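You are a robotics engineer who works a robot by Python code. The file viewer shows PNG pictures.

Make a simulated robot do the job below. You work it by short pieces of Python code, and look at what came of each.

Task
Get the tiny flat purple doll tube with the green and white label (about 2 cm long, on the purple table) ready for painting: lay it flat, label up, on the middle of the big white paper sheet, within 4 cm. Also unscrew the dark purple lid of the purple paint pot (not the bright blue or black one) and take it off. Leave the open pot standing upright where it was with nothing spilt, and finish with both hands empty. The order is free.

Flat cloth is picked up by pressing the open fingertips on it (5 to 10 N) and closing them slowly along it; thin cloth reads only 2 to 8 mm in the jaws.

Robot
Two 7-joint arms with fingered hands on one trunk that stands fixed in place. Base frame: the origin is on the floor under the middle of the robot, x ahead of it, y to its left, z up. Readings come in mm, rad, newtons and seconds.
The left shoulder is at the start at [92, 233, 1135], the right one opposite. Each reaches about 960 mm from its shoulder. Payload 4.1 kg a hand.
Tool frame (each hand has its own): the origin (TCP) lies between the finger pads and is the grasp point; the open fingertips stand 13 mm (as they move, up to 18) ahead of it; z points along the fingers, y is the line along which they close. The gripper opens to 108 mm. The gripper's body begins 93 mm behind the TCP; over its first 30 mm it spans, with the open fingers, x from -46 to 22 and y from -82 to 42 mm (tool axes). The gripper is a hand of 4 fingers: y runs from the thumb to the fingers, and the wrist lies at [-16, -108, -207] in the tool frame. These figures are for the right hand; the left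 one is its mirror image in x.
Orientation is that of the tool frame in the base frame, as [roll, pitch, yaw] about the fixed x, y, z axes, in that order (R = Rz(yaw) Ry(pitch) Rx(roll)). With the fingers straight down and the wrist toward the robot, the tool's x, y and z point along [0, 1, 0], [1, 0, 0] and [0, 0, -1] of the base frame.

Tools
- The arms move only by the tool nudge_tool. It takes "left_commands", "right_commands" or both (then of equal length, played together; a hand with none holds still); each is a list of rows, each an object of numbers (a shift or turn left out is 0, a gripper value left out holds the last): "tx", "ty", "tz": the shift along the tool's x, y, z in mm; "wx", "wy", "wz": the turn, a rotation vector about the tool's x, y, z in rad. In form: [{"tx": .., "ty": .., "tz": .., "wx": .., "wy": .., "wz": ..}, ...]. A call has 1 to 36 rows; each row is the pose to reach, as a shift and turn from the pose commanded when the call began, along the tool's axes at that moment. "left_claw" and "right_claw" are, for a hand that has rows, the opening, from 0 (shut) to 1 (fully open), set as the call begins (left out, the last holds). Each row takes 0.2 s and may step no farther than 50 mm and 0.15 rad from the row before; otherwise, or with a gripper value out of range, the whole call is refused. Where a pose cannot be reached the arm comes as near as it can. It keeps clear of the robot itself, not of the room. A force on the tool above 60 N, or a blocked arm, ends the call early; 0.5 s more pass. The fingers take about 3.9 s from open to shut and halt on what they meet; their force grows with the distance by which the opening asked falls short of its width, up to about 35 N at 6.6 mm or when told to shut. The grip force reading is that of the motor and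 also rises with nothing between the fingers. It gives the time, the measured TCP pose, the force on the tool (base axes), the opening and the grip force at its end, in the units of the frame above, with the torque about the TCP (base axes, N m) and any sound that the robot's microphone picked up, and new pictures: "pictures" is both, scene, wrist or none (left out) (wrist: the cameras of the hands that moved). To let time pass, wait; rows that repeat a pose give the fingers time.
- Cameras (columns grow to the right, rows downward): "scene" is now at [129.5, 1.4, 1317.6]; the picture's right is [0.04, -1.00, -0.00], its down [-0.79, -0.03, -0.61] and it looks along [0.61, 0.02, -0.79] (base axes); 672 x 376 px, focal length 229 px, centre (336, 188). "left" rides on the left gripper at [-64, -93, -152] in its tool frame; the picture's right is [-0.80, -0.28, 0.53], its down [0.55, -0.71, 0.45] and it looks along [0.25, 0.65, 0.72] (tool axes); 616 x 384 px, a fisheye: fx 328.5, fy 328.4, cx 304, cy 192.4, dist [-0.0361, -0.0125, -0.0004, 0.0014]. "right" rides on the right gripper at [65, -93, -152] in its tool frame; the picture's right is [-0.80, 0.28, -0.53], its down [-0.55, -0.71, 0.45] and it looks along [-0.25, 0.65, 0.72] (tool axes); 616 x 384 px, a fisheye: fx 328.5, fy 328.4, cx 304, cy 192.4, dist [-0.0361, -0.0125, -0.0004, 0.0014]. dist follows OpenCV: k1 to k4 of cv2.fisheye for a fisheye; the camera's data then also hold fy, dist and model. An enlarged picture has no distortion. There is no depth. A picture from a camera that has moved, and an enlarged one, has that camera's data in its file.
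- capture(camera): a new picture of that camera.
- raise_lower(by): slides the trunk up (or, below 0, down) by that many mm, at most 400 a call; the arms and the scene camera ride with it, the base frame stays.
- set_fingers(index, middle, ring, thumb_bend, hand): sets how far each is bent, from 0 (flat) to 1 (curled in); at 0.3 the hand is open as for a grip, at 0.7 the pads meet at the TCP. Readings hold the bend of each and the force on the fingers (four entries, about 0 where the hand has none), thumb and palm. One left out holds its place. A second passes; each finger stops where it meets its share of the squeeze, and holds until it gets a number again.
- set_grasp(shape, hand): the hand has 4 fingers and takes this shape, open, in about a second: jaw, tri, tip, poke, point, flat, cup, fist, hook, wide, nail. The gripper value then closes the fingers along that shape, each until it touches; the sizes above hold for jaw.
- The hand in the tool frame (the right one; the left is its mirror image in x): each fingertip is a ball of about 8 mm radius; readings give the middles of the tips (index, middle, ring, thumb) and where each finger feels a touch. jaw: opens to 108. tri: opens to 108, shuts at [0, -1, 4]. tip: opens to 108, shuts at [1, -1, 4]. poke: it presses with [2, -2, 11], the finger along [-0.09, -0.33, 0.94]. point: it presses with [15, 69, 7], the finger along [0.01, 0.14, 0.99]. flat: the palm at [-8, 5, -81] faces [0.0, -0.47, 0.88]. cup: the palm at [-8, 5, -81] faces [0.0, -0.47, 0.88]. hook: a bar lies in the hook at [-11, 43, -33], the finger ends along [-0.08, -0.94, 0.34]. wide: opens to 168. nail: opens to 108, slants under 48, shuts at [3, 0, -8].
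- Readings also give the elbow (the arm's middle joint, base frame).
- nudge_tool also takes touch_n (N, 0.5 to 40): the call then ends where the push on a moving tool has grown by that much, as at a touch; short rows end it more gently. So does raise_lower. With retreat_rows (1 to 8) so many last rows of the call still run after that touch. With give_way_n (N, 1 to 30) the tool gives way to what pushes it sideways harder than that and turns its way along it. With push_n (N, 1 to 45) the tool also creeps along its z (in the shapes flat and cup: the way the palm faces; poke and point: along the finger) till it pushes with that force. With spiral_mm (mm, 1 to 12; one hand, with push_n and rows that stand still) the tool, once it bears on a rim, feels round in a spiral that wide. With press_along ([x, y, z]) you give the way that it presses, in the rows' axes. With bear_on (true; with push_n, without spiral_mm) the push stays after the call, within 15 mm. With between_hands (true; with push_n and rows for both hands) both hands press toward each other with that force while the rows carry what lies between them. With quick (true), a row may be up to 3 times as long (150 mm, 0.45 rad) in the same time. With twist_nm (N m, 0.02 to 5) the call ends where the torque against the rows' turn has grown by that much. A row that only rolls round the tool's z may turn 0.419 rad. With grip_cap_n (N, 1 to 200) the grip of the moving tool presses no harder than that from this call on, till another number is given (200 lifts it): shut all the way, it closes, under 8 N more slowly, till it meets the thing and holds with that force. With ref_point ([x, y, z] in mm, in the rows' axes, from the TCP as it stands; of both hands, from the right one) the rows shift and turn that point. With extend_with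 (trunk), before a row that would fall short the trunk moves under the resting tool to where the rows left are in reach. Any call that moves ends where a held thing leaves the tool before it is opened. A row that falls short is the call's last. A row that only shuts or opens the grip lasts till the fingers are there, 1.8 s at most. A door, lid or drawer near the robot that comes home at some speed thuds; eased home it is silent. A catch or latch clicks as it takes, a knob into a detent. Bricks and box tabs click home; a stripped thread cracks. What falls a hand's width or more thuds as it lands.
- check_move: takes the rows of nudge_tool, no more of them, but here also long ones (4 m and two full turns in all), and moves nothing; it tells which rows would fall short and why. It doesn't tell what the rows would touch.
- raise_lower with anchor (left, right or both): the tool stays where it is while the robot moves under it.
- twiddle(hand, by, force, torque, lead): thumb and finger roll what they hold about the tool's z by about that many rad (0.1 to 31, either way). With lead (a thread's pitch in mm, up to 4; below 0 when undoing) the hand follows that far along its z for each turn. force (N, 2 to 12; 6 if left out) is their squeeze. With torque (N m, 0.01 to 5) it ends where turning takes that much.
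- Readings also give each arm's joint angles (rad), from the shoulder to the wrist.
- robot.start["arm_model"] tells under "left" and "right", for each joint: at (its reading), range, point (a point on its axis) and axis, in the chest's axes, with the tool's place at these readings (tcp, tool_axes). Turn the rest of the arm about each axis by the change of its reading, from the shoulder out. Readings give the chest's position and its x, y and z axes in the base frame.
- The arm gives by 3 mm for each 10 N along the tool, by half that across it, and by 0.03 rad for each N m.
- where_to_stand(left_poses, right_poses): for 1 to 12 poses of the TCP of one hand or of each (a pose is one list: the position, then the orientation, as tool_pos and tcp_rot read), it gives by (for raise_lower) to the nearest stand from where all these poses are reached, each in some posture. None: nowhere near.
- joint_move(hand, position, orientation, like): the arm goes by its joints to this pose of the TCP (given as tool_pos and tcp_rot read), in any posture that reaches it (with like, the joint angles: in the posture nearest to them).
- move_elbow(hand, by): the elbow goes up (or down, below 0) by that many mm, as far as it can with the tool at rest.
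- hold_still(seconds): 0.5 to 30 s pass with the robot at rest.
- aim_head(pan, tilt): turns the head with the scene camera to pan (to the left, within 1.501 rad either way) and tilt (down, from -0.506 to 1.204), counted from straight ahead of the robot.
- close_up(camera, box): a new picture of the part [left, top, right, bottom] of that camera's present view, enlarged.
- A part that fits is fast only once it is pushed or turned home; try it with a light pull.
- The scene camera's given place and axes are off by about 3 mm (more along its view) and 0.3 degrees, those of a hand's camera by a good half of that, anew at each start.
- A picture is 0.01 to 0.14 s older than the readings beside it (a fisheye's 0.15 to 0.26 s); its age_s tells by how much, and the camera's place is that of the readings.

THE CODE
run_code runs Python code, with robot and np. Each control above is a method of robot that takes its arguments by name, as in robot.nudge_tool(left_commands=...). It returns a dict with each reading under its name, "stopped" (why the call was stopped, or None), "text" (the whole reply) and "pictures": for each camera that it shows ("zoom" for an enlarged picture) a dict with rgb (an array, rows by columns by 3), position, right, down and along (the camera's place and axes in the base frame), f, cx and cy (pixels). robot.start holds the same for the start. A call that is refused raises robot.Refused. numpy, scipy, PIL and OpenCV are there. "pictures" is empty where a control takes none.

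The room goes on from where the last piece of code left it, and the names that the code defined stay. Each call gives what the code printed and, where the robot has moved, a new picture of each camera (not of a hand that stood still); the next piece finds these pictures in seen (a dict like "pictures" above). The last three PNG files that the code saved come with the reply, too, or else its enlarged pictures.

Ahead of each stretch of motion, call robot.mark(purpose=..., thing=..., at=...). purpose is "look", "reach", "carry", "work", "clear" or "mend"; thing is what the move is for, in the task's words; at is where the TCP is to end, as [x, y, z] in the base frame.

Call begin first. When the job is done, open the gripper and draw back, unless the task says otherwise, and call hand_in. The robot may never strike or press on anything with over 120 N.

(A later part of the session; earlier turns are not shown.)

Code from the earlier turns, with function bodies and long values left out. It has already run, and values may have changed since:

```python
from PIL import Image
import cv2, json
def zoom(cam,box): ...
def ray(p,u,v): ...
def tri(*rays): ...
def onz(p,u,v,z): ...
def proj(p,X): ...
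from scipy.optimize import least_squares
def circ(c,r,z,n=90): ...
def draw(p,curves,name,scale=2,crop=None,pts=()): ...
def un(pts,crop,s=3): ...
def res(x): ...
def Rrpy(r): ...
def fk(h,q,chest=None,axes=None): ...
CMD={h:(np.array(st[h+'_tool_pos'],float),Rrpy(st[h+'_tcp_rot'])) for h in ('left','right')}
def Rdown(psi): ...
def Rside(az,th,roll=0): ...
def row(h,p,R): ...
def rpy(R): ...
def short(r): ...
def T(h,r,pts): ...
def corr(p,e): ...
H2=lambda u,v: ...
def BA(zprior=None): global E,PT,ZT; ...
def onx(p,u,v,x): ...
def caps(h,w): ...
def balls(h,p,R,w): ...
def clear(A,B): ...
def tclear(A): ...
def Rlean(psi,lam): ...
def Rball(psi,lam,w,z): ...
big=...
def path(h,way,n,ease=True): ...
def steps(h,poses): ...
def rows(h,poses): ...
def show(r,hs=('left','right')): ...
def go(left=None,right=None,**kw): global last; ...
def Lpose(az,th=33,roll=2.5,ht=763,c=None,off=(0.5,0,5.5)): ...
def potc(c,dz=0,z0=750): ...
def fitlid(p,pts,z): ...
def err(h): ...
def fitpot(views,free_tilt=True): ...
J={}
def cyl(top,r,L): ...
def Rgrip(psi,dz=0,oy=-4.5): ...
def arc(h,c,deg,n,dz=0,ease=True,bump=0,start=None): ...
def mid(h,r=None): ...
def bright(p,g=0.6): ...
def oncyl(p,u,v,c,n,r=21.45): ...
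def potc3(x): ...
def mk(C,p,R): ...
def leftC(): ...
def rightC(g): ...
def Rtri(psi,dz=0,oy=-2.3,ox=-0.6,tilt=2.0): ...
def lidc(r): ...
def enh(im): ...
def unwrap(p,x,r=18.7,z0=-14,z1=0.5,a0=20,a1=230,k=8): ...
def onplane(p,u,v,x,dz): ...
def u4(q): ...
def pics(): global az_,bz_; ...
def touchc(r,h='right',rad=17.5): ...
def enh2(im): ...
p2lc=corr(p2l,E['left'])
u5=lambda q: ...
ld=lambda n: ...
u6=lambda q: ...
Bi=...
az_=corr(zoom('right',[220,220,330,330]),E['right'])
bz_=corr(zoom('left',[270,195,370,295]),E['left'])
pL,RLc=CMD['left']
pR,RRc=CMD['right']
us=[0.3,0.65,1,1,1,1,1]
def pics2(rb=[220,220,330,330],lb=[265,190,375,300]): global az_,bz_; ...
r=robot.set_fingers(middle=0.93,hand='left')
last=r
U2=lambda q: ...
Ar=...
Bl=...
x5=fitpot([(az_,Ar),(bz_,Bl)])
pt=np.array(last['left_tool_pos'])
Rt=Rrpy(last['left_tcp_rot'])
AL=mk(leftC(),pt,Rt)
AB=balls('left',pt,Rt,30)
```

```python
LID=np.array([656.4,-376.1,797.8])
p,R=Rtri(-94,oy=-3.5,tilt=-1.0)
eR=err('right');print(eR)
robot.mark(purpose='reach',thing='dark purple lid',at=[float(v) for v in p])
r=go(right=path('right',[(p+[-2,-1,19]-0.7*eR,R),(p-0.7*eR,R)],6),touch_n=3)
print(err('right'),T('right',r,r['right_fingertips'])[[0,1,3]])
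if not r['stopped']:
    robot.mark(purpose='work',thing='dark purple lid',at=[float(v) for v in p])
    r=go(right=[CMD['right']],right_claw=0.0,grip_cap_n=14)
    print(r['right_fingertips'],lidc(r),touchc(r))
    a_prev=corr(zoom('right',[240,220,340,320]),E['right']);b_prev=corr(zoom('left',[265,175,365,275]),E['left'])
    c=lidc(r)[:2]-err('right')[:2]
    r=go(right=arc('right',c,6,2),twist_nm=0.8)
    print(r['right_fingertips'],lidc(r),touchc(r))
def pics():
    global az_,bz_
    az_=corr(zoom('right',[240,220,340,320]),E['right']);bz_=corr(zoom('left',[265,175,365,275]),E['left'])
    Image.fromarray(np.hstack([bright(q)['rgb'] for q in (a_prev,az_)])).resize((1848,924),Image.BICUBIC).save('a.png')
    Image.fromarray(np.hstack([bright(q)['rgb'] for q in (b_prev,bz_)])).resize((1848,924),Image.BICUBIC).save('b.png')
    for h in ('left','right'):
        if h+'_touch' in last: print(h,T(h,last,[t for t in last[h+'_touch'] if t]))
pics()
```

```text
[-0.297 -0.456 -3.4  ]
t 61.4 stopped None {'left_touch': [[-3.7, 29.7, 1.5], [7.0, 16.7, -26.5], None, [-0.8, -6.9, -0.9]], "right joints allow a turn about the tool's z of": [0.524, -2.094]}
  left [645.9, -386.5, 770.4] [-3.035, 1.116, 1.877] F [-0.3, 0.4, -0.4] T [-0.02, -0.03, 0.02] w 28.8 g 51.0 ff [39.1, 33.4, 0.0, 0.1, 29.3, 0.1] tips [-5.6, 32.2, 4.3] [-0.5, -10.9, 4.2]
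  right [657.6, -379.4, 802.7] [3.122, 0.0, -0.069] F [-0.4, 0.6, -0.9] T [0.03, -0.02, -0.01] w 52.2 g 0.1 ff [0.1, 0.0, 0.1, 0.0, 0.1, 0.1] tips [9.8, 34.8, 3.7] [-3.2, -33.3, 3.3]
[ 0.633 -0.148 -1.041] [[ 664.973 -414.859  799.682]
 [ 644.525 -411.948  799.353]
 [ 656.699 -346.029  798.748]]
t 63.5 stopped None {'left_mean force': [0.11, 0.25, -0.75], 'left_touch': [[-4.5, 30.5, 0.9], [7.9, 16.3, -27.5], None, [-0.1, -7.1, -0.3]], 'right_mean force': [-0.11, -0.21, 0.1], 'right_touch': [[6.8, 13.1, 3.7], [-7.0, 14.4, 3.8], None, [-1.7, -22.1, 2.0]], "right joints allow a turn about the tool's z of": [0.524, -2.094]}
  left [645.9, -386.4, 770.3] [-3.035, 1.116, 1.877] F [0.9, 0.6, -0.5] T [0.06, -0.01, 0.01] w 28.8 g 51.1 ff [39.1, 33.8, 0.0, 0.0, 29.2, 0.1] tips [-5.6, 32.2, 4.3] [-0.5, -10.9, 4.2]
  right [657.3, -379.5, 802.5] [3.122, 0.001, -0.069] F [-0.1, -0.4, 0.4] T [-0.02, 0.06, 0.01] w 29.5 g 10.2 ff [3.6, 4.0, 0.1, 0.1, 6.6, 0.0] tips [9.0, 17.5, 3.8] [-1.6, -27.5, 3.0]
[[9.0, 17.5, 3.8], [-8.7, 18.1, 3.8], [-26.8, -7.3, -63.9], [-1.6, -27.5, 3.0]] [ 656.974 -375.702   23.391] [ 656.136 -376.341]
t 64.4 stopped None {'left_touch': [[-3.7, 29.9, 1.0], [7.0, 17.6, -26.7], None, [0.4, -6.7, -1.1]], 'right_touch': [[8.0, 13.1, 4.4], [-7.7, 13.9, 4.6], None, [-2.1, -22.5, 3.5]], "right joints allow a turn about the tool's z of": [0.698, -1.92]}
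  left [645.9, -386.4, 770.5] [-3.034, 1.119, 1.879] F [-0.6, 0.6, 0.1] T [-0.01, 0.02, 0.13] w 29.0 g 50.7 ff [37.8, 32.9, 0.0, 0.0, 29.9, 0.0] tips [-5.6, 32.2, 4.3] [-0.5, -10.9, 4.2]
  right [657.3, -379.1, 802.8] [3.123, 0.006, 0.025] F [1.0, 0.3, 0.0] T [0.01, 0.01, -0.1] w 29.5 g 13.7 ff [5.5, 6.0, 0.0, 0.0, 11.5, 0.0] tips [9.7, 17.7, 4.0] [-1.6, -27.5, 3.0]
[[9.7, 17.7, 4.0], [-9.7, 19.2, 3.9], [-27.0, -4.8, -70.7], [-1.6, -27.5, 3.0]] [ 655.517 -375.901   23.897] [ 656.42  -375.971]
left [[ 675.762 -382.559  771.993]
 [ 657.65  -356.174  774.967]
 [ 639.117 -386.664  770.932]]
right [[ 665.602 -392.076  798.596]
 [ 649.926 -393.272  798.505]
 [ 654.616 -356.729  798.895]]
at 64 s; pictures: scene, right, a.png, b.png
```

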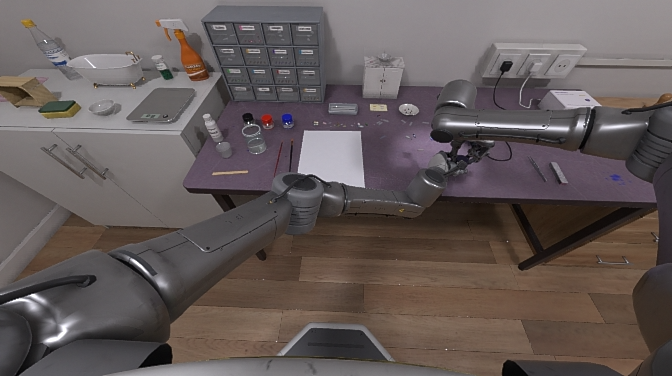

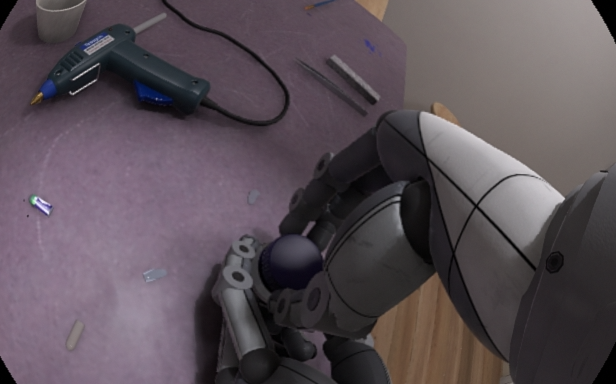

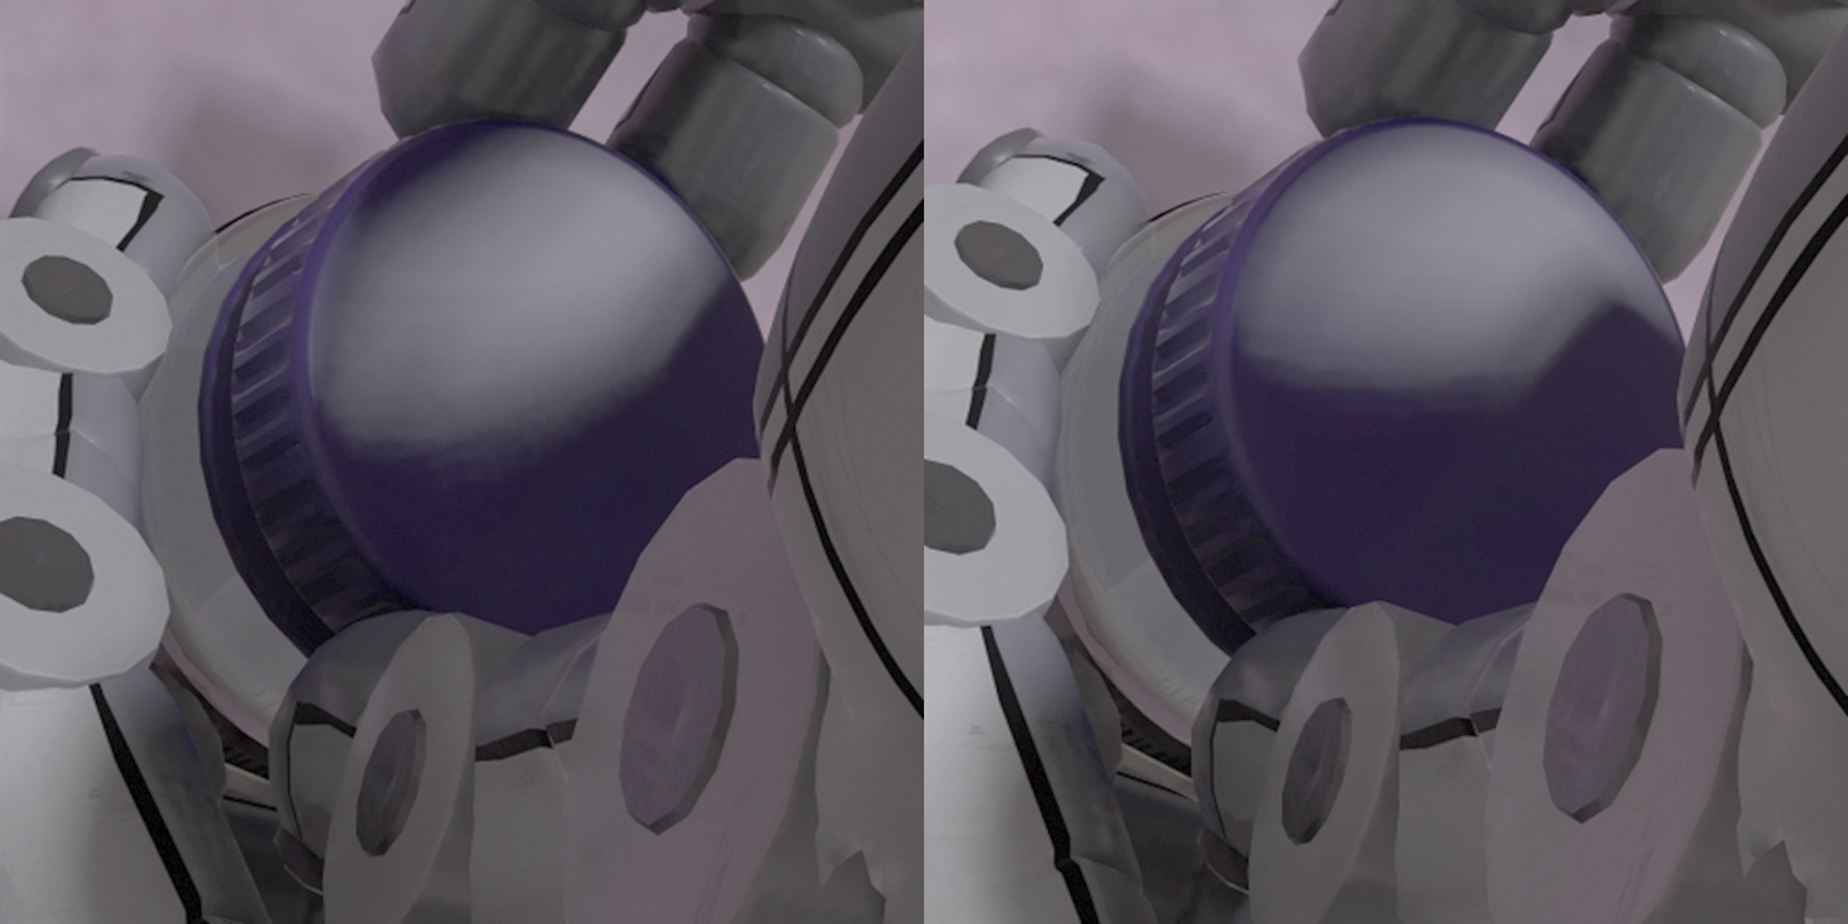

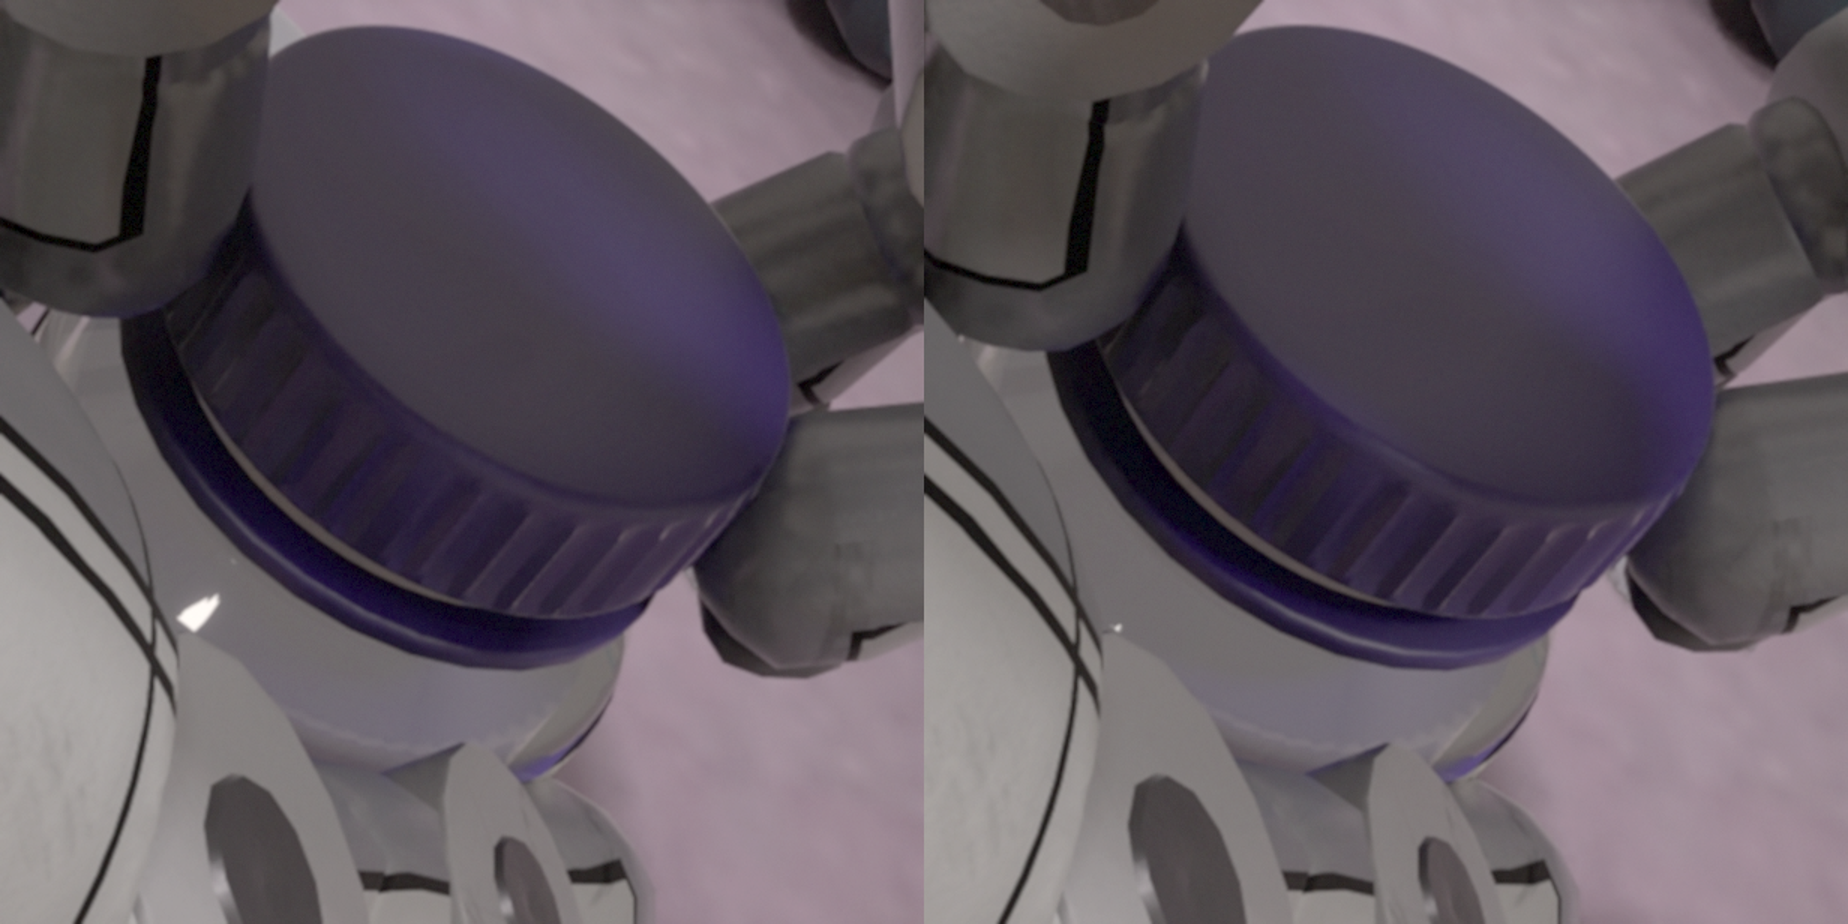

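```python
r=go(right=[CMD['right']]*7,right_claw=0.0,grip_cap_n=200)
print(r['right_fingertips'],lidc(r),touchc(r))
a_prev=corr(zoom('right',[240,220,340,320]),E['right']);b_prev=corr(zoom('left',[265,175,365,275]),E['left'])
c=np.array([656.4,-376.0])-err('right')[:2]
robot.mark(purpose='work',thing='dark purple lid',at=[float(v) for v in arc('right',c,33,1)[-1][0]])
r=go(right=arc('right',c,33,4,ease=False,dz=0.2),twist_nm=1.1)
print(r['right_fingertips'],lidc(r),touchc(r));pics()
```

```text
t 66.3 stopped None {'left_mean force': [-0.92, -0.49, 0.97], 'left_touch': [[-5.0, 30.5, 1.0], [8.5, 16.6, -26.7], None, [-0.5, -6.0, -1.7]], 'right_mean force': [0.81, 0.56, 0.15], 'right_touch': [[5.7, 13.6, 4.3], [-10.4, 13.4, 4.1], None, [-3.9, -21.9, 3.5]], "right joints allow a turn about the tool's z of": [0.698, -1.92]}
  left [644.4, -386.8, 770.3] [-3.035, 1.116, 1.872] F [-1.8, 1.1, -0.8] T [-0.01, -0.02, 0.15] w 28.4 g 48.8 ff [36.5, 32.3, 0.0, 0.1, 29.1, 0.0] tips [-5.6, 32.2, 4.3] [-0.5, -10.9, 4.2]
  right [658.0, -379.5, 802.5] [3.121, 0.001, 0.036] F [1.6, 0.0, 1.1] T [-0.08, -0.08, -0.14] w 21.6 g 35.0 ff [20.1, 25.0, 0.0, 0.0, 38.0, 0.0] tips [7.7, 17.0, 4.5] [-2.4, -26.8, 3.8]
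[[7.7, 17.0, 4.5], [-11.9, 16.8, 5.0], [-27.0, -4.8, -70.7], [-2.4, -26.8, 3.8]] [ 655.966 -375.964   22.815] [ 655.46  -376.705]
t 67.6 stopped None {'left_touch': [[-2.5, 28.6, 2.8], [7.6, 12.8, -27.9], None, [0.3, -9.0, 1.4]], 'right_touch': [[6.7, 10.0, 3.0], [-5.7, 16.0, 4.5], None, [-1.9, -21.1, 1.9]], "right joints allow a turn about the tool's z of": [1.222, -1.396]}
  left [644.7, -387.0, 771.2] [-3.043, 1.118, 1.884] F [-2.3, -2.1, 0.2] T [0.0, -0.14, 0.52] w 29.2 g 42.1 ff [27.7, 22.4, 0.0, 0.1, 33.1, 0.0] tips [-4.9, 32.2, 3.9] [0.6, -13.0, 4.4]
  right [659.7, -378.7, 800.6] [3.125, 0.005, 0.589] F [3.3, 1.9, -0.1] T [0.06, 0.05, -0.57] w 20.9 g 35.0 ff [12.7, 26.2, 0.1, 0.0, 38.9, 0.1] tips [9.4, 13.2, 3.3] [-2.1, -26.6, 1.5]
[[9.4, 13.2, 3.3], [-5.1, 19.5, 5.1], [-27.0, -4.8, -70.7], [-2.1, -26.6, 1.5]] [ 652.269 -379.412   23.164] [ 654.041 -379.247]
left [[ 673.403 -384.148  770.997]
 [ 651.063 -356.392  775.961]
 [ 636.148 -390.111  770.708]]
right [[ 670.841 -383.341  797.733]
 [ 663.872 -395.242  796.395]
 [ 646.408 -362.246  798.36 ]]
at 68 s; pictures: scene, right, a.png, b.png
```

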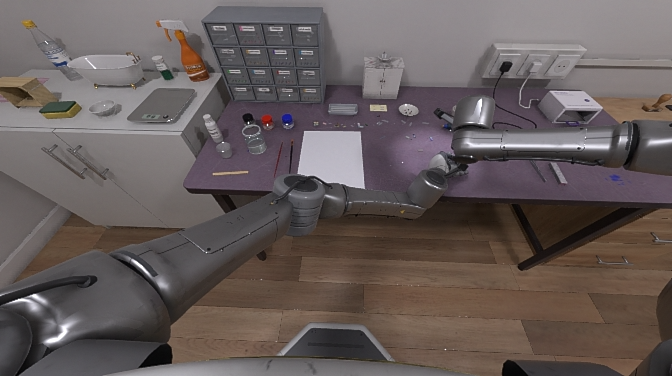

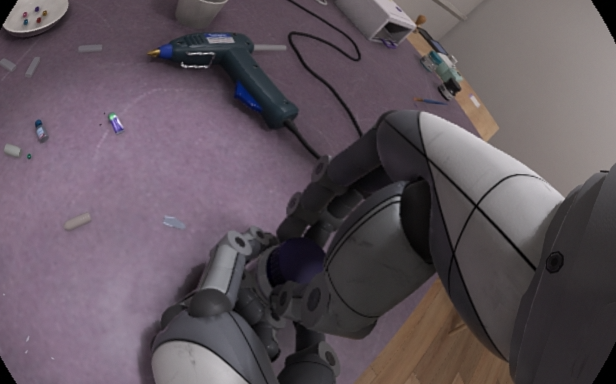

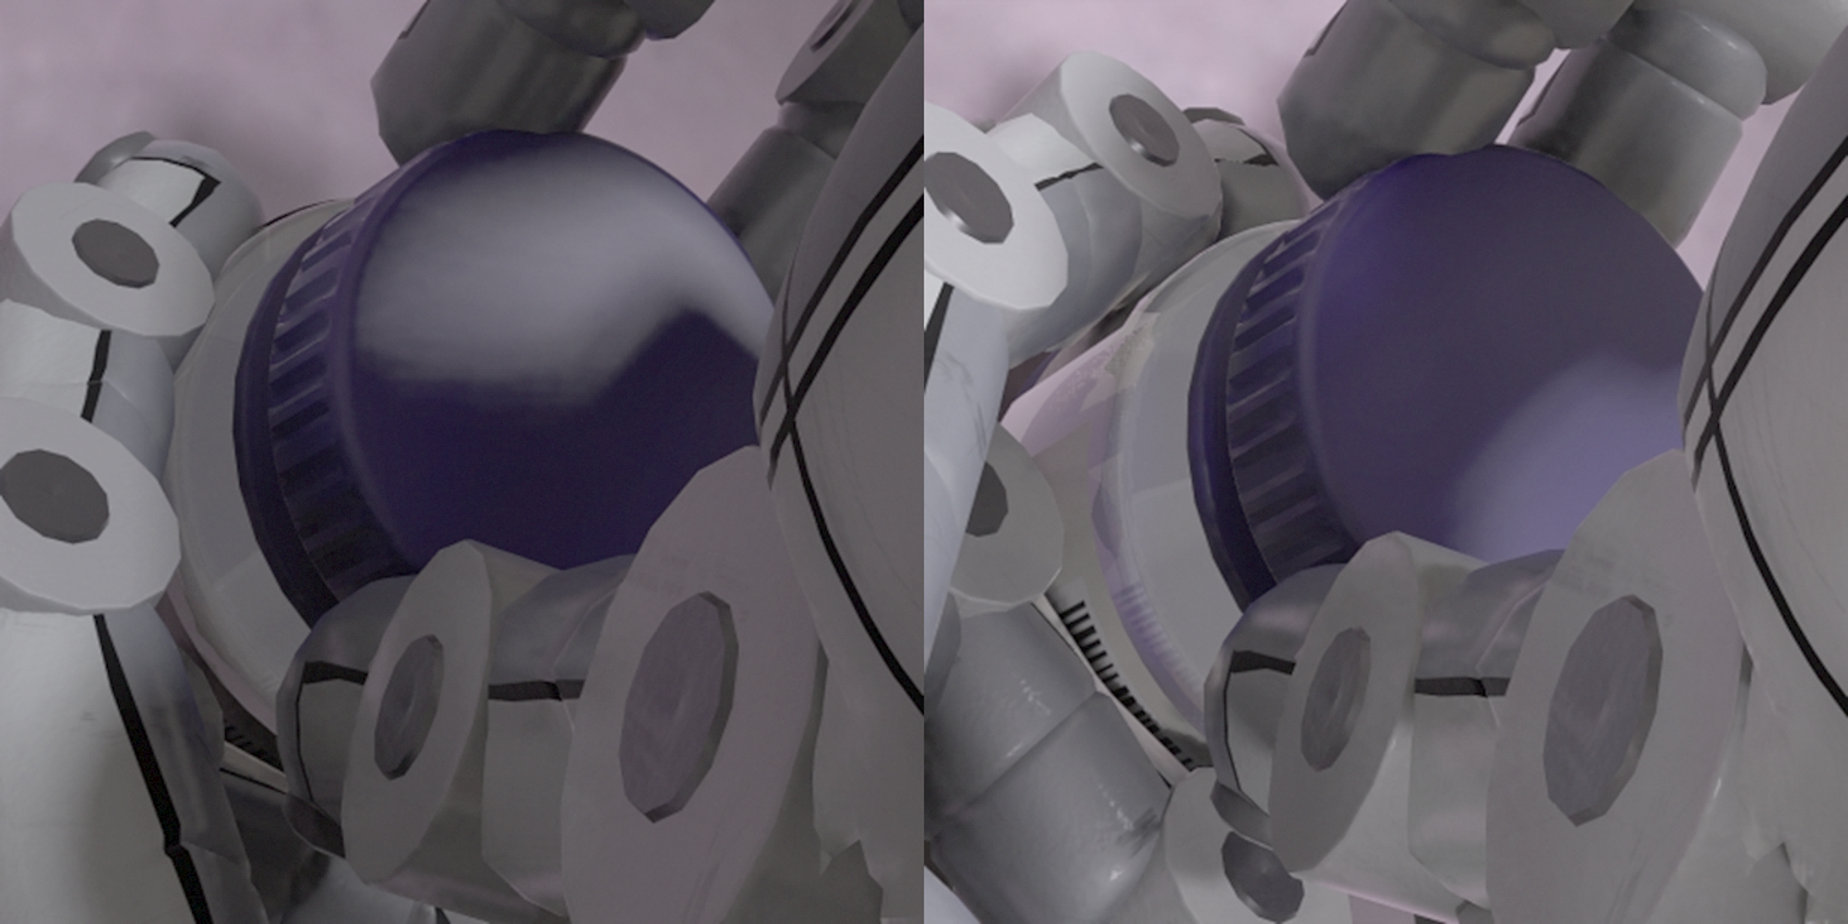

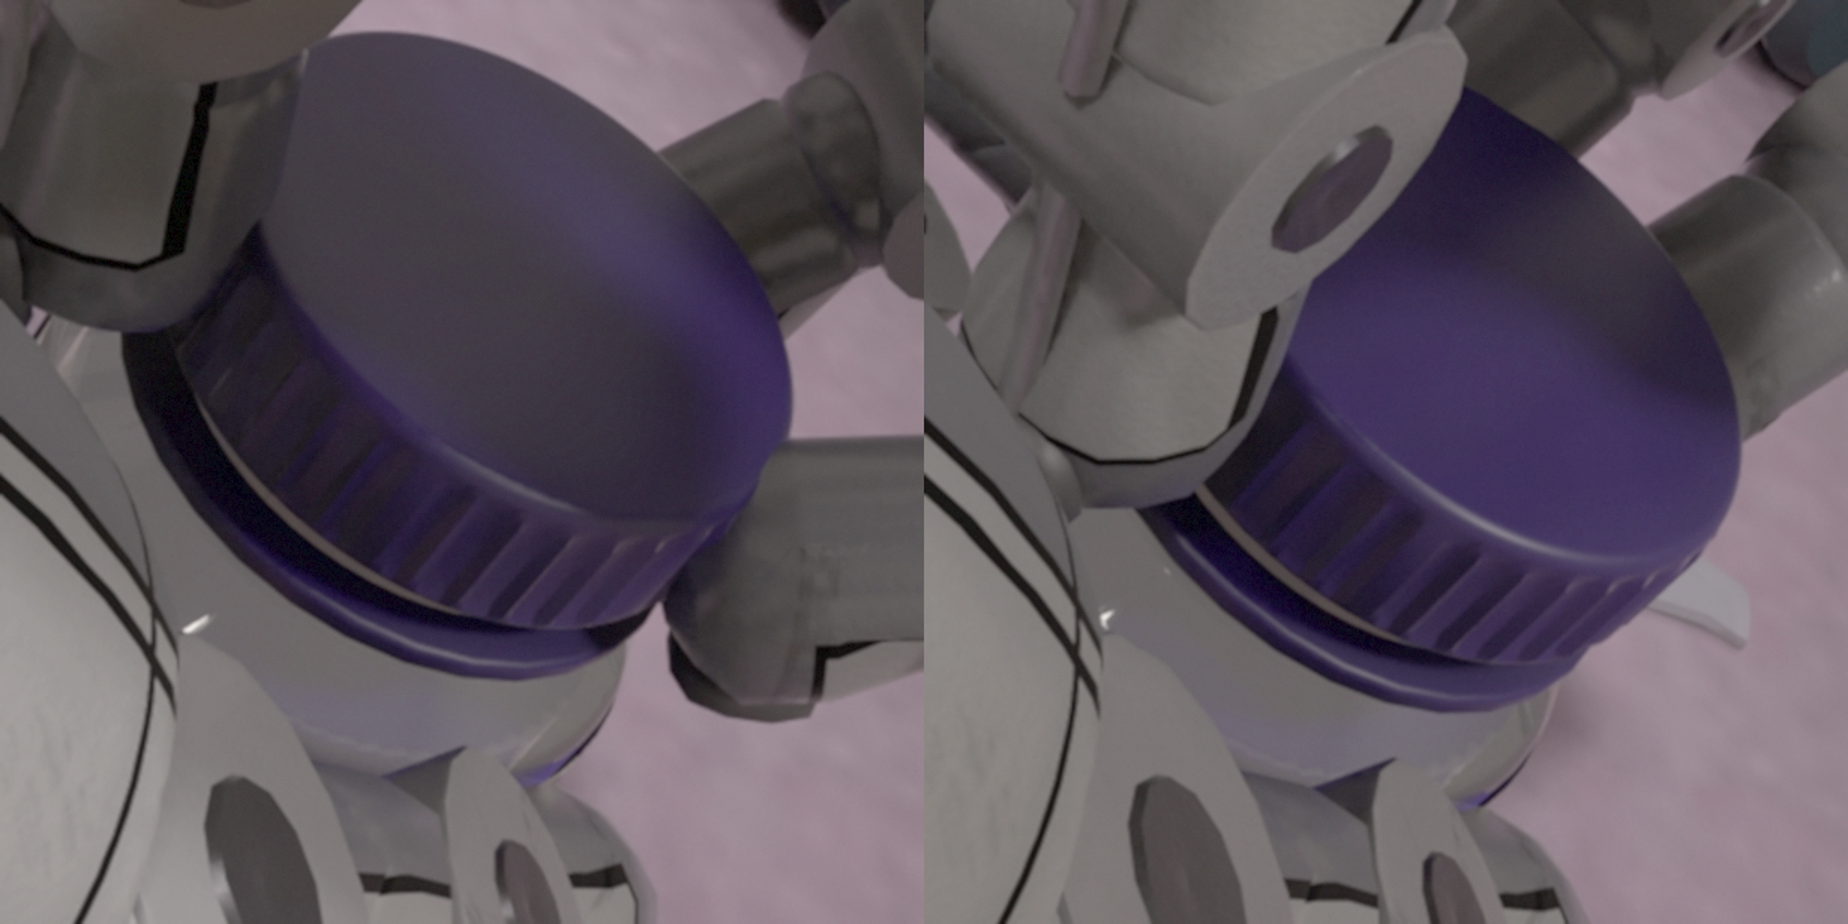

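```python
Image.fromarray(np.vstack([cv2.resize(enh(q['rgb'][v0:v0+130,u0:u0+260]),None,fx=5,fy=5,interpolation=cv2.INTER_CUBIC) for q,u0,v0 in ((b_prev,170,335),(bz_,178,357))])).save('a.png')
U15=lambda q,o=0:[(u-o,v) for u,v in un(q,(0,0),1.5)]
Bp={'top':U15([(380,32),(480,50),(600,110),(700,200),(770,310),(792,400),(650,528),(540,505),(420,440),(320,340),(265,235)]),'lb':U15([(200,410),(260,500),(350,572),(450,617),(560,630)]),'lt':U15([(550,775),(600,725),(626,660)])}
Bn={'top':U15([(1470,88),(1570,152),(1660,248),(1725,370),(1738,470),(1700,545),(1600,568),(1480,530),(1370,455),(1300,370)],616),'lb':U15([(1205,490),(1280,570),(1380,630),(1480,660),(1560,660)],616),'lt':U15([(1480,800),(1530,752),(1555,690)],616)}
xp=fitpot([(b_prev,Bp)]);xn=fitpot([(bz_,Bn)])
```

```text
[ 523.464 -297.487  890.701   -0.58     0.371   16.05 ] 0.23871666824427867
[ 521.327 -304.385  891.381   -0.528    0.326   16.048] 0.23197953782318784
at 68 s; pictures: a.png
```

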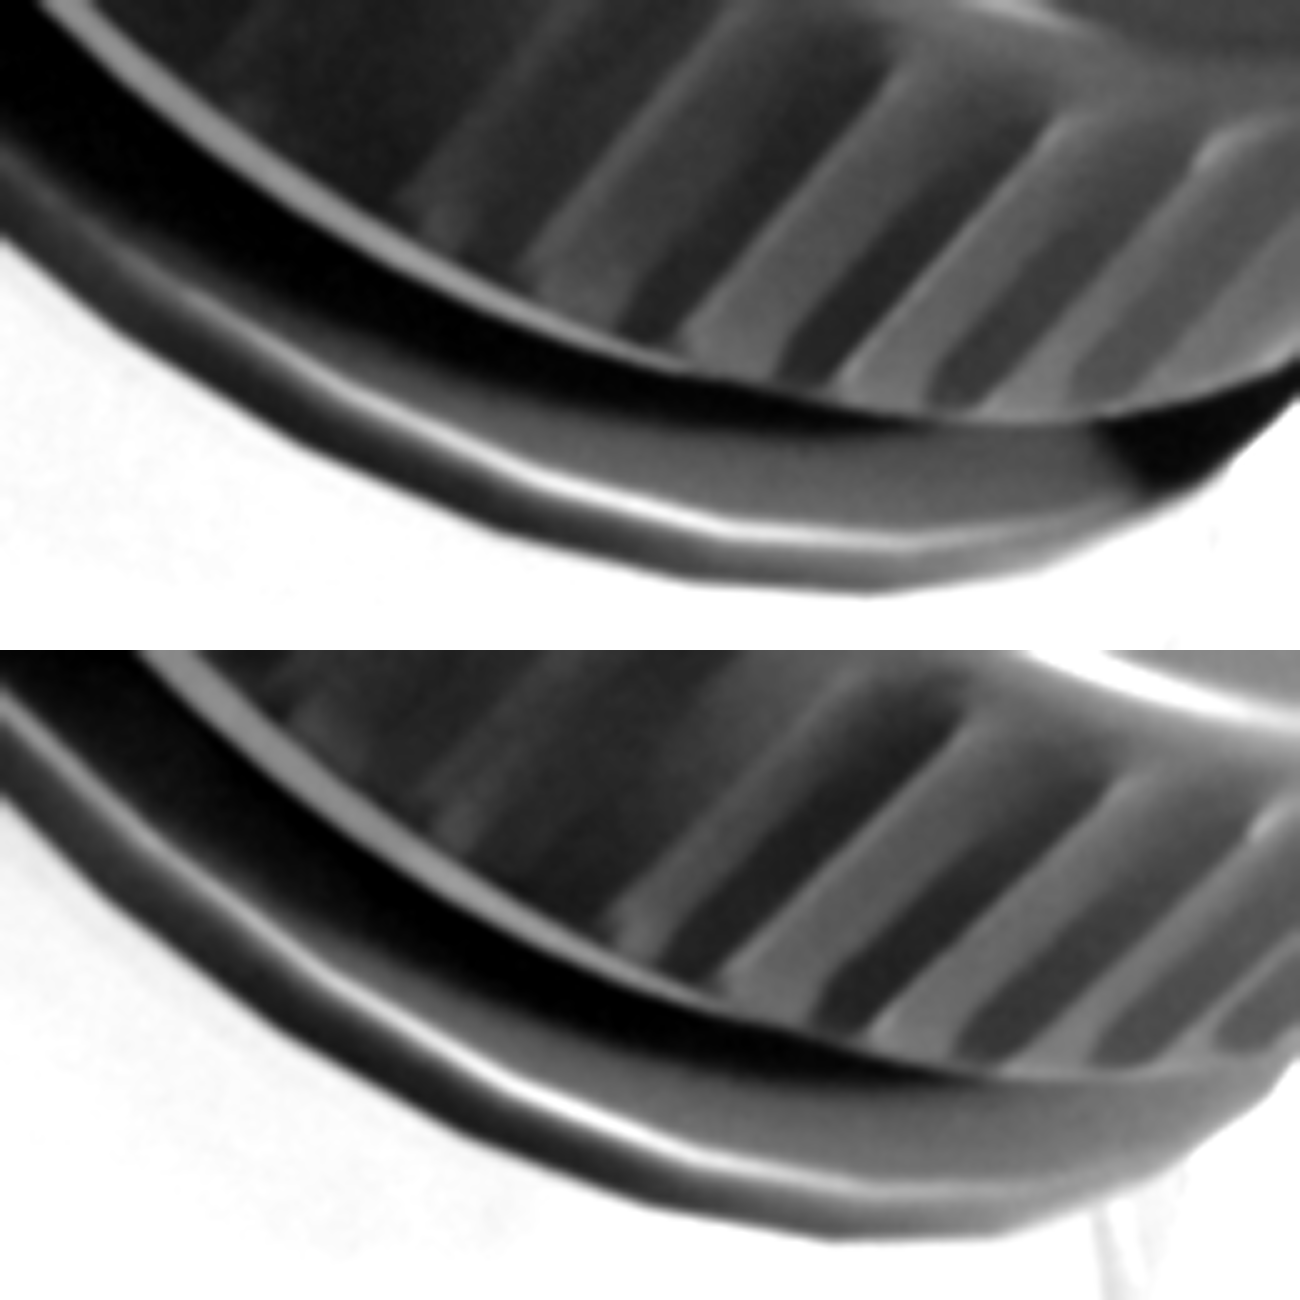

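```python
def fitpot(views,free_tilt=True,x0=(655,-378,802)):
    def f(x):
        n=np.array([x[3],x[4],1]);n/=np.linalg.norm(n);out=[]
        for p,D in views:
            for k,(r,dz) in dict(top=(x[5],0),lb=(18.2,-9.9),lt=(21.45,-23.6)).items():
                c=x[:3]+n*dz
                for u,v in D.get(k,[]):
                    o,d=ray(p,u,v);X=o+d*np.dot(c-o,n)/np.dot(d,n);out.append(np.linalg.norm(X-c)-r)
        return np.r_[out,x[3:5]*(1 if free_tilt else 1e4),(x[:3]-x0)/100]
    s=least_squares(f,[*x0,0,0,18.5],x_scale=[1,1,1,.03,.03,.3]);print(s.x,s.fun.std());return s.x
xp=fitpot([(b_prev,Bp)]);xn=fitpot([(bz_,Bn)])
print('prev v',[onplane(b_prev,*q,xp,-13.1) for q in un([(345,397),(540,480),(728,531),(905,547)],(170,335),5)],'r',[onplane(b_prev,*q,xp,-9.9) for q in un([(535,300),(685,355),(832,395),(975,415)],(170,335),5)])
print('now v',[onplane(bz_,*q,xn,-13.1) for q in un([(325,325),(510,435),(695,507),(875,543)],(178,357),5)],'r',[onplane(bz_,*q,xn,-9.9) for q in un([(720,340),(865,390),(1005,420),(1140,422)],(178,357),5)])
xi=fitpot([(p2lc,Bi)],x0=(640,-380,794))
print('init v',[onplane(p2lc,*q,xi,-13.1) for q in u5([(425,383),(572,473),(730,543),(880,573),(1020,578)])],'r',[onplane(p2lc,*q,xi,-9.9) for q in u5([(530,292),(648,362),(772,415),(903,455)])])
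An={'top':U15([(1480,146),(1400,162),(1335,225),(1302,320),(1303,420),(1340,520),(1580,172),(1660,235)],616),'lb':U15([(1250,295),(1228,390),(1235,490),(1272,580)],616),'lt':U15([(1280,222),(1190,258),(1120,345),(1092,470),(1108,590),(1160,705)],616)}
xr=fitpot([(az_,An)])
print('barcode',oncyl(az_,*U15([(1085,603)],616)[0],xr[:3],[xr[3],xr[4],1]))
```

```text
[ 652.392 -375.571  804.06    -0.029    0.019   17.696] 0.16612890243420542
[ 653.348 -380.737  802.063   -0.046   -0.042   17.91 ] 0.16860603432948154
prev v [(163.4, 18.1), (175.1, 18.0), (186.6, 18.1), (197.9, 18.2)] r [(168.9, 17.3), (178.2, 17.3), (187.5, 17.4), (196.8, 17.6)]
now v [(159.0, 18.5), (170.6, 18.5), (182.1, 18.5), (193.8, 18.5)] r [(177.1, 17.6), (186.6, 17.7), (196.0, 18.0), (205.8, 18.1)]
[ 639.854 -380.314  793.995   -0.008    0.004   18.446] 0.18274733231163137
init v [(146.2, 18.2), (157.5, 18.3), (169.3, 18.4), (180.7, 18.4), (192.1, 18.4)] r [(148.2, 17.4), (157.6, 17.5), (167.3, 17.5), (177.5, 17.6)]
[ 652.878 -378.939  802.905    0.      -0.015   18.331] 0.16761020814767094
barcode (np.float64(78.42424062893575), np.float64(-26.82617666271498))
at 68 s; pictures: none, as the robot has not moved
```

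```python
def sph(c,r,cam):
    d=c-cam['position'];d/=np.linalg.norm(d);a=np.cross(d,[0,0,1]);a/=np.linalg.norm(a);b=np.cross(d,a);t=np.linspace(0,2*np.pi,60)
    return c+r*(np.outer(np.cos(t),a)+np.outer(np.sin(t),b))
A1=corr(zoom('right',[225,190,355,335]),E['right']);B1=corr(zoom('left',[245,160,385,320]),E['left'])
for cam,nm in ((A1,'a.png'),(B1,'b.png')):
    tips=np.vstack([T('right',last,last['right_fingertips'])[[0,1,3]],T('left',last,last['left_fingertips'])[[0,3]]])
    tc=np.vstack([T(h,last,[t for t in last[h+'_touch'] if t]) for h in ('right','left')])
    draw(bright(cam),[sph(c,8,cam) for c in tips],nm,2,None,tc)
```

```text
at 68 s; pictures: a.png, b.png
```

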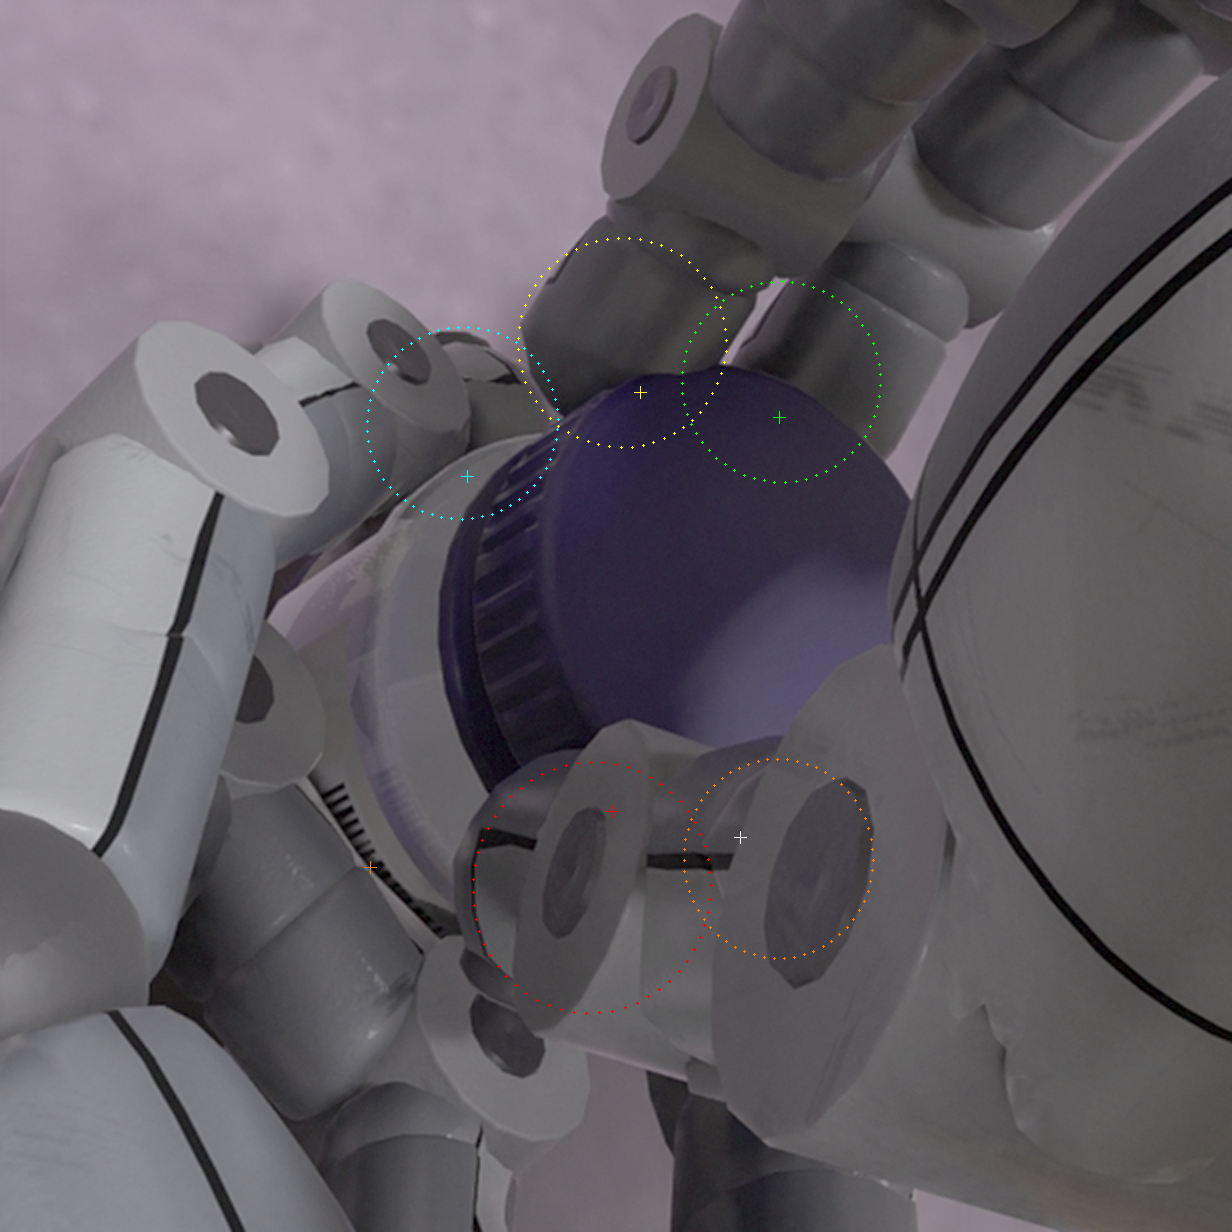

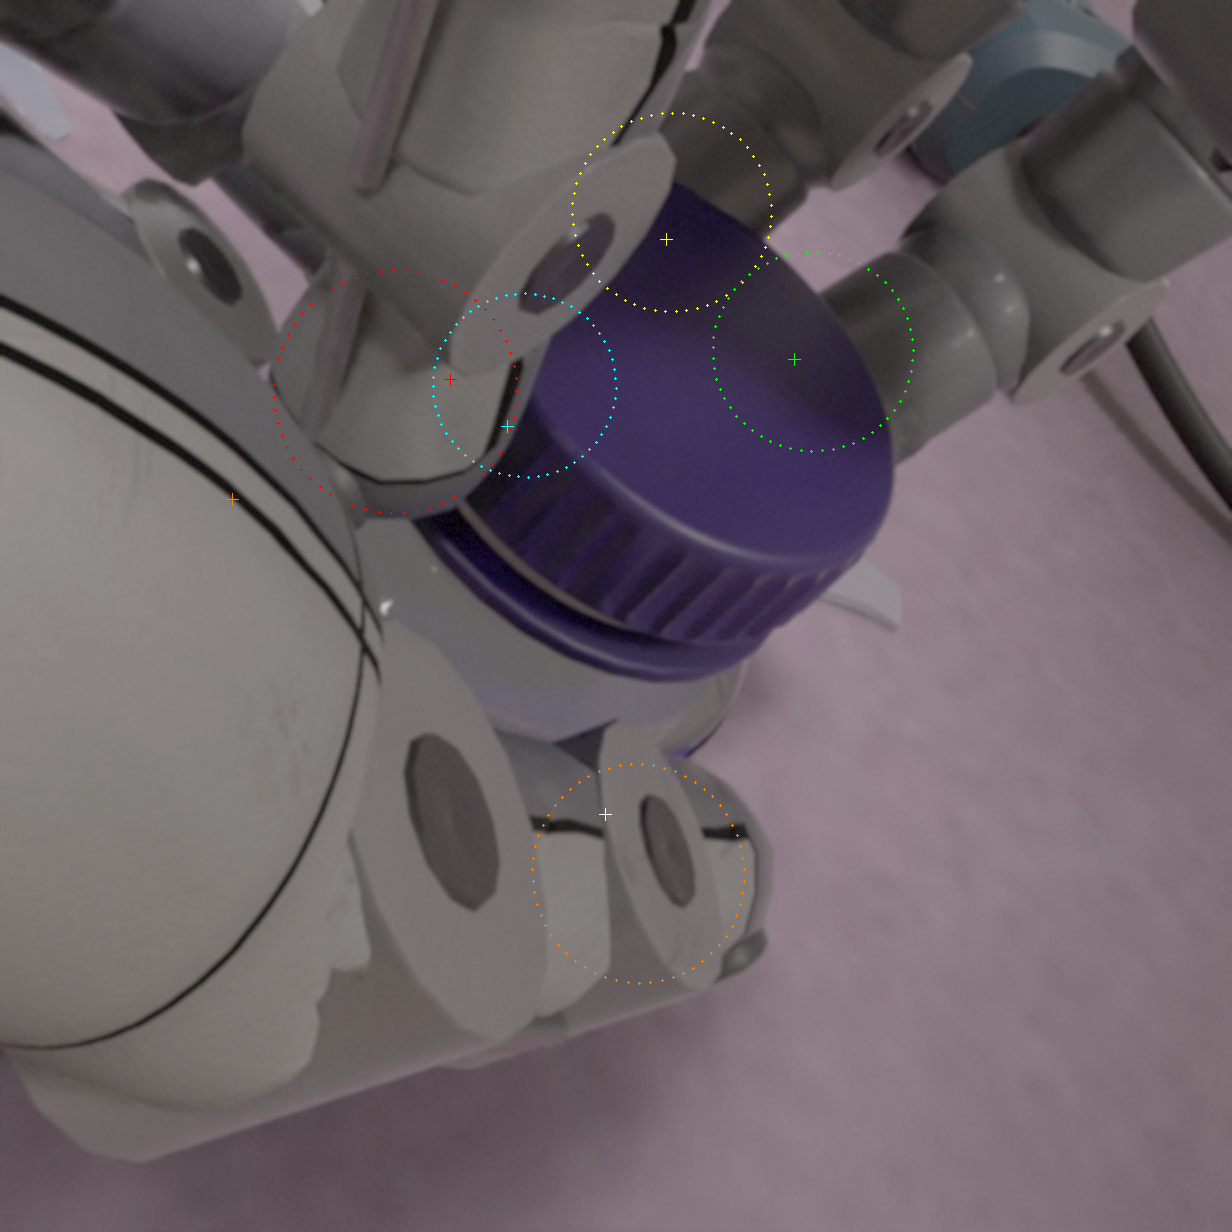

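```python
robot.mark(purpose='work',thing='dark purple lid',at=[float(v) for v in last['right_tool_pos']])
r=robot.set_fingers(middle=0.9,hand='left');last=r;show(r);print(r['left_bend'],r['right_fingertips'])
a_prev=corr(zoom('right',[240,220,340,320]),E['right']);b_prev=corr(zoom('left',[265,175,365,275]),E['left'])
c=np.array([654.5,-378.5])-err('right')[:2];print(c,touchc(r),err('right'))
if r['left_gripper_force']>38:
    A_=arc('right',c,24,1,ease=False,dz=0.5)
    r=go(right=A_*2,quick=True)
    print(r['right_fingertips'],lidc(r),touchc(r))
pics()
```

```text
t 68.9 stopped None {'left_mean force': [-5.23, -4.55, 1.12], 'left_touch': [[-3.7, 28.5, 1.5], [7.2, 14.9, -26.3], None, [-0.1, -8.9, 1.0]], 'right_mean force': [5.15, 3.98, -0.06], 'right_touch': [[4.8, 5.8, 1.9], [-8.4, 15.9, 4.1], None, [-3.5, -18.5, 2.3]]}
  left [642.2, -388.8, 772.0] [-3.048, 1.114, 1.858] F [-6.2, -5.0, 1.3] T [0.16, -0.13, 0.03] w 29.5 g 46.2 ff [34.4, 29.8, 0.1, 0.1, 30.0, 0.1] tips [-4.6, 31.0, 3.5] [0.6, -13.0, 4.4]
  right [661.0, -377.5, 802.2] [3.121, 0.002, 0.605] F [5.1, 4.9, 0.5] T [-0.02, -0.07, -0.06] w 20.2 g 35.3 ff [6.6, 22.3, 0.1, 0.1, 30.9, 0.0] tips [8.9, 9.4, 1.7] [-1.8, -24.7, 1.9]
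[0.53, 0.93, 1.0, 0.69] [[8.9, 9.4, 1.7], [-9.2, 20.3, 5.1], [-27.0, -4.8, -70.7], [-1.8, -24.7, 1.9]]
[ 652.51  -378.761] [ 651.202 -381.918] [ 1.99   0.261 -1.741]
t 69.8 stopped None {'left_touch': [[-4.2, 27.7, 2.8], [7.9, 14.3, -25.7], None, [0.3, -9.6, 0.5]], 'right_touch': [[0.9, 3.0, 0.6], [-10.3, 15.8, 4.9], None, [-3.3, -12.5, 1.4]], "right joints allow a turn about the tool's z of": [1.571, -1.047]}
  left [643.3, -390.5, 771.8] [-3.042, 1.11, 1.864] F [-4.3, -9.3, 0.9] T [0.34, -0.11, 0.05] w 29.9 g 47.5 ff [32.4, 28.8, 0.0, 0.0, 33.2, 0.1] tips [-4.6, 31.0, 3.5] [-0.5, -14.3, 5.2]
  right [660.2, -372.5, 802.8] [3.124, 0.001, 1.027] F [4.4, 9.7, -0.2] T [-0.04, -0.08, -0.12] w 19.1 g 35.3 ff [0.9, 24.9, 0.0, 0.0, 30.3, 0.0] tips [8.0, 3.5, 0.0] [-0.1, -16.8, 1.4]
[[8.0, 3.5, 0.0], [-8.9, 19.7, 5.3], [-27.0, -4.8, -70.7], [-0.1, -16.8, 1.4]] [ 654.068 -382.511   20.059] [ 651.293 -386.044]
left [[ 671.394 -389.153  773.098]
 [ 652.101 -361.577  775.463]
 [ 633.951 -392.756  771.734]]
right [[ 663.241 -373.288  802.252]
 [ 668.461 -389.536  798.189]
 [ 647.818 -368.872  801.184]]
at 70 s; pictures: scene, right, a.png, b.png
```

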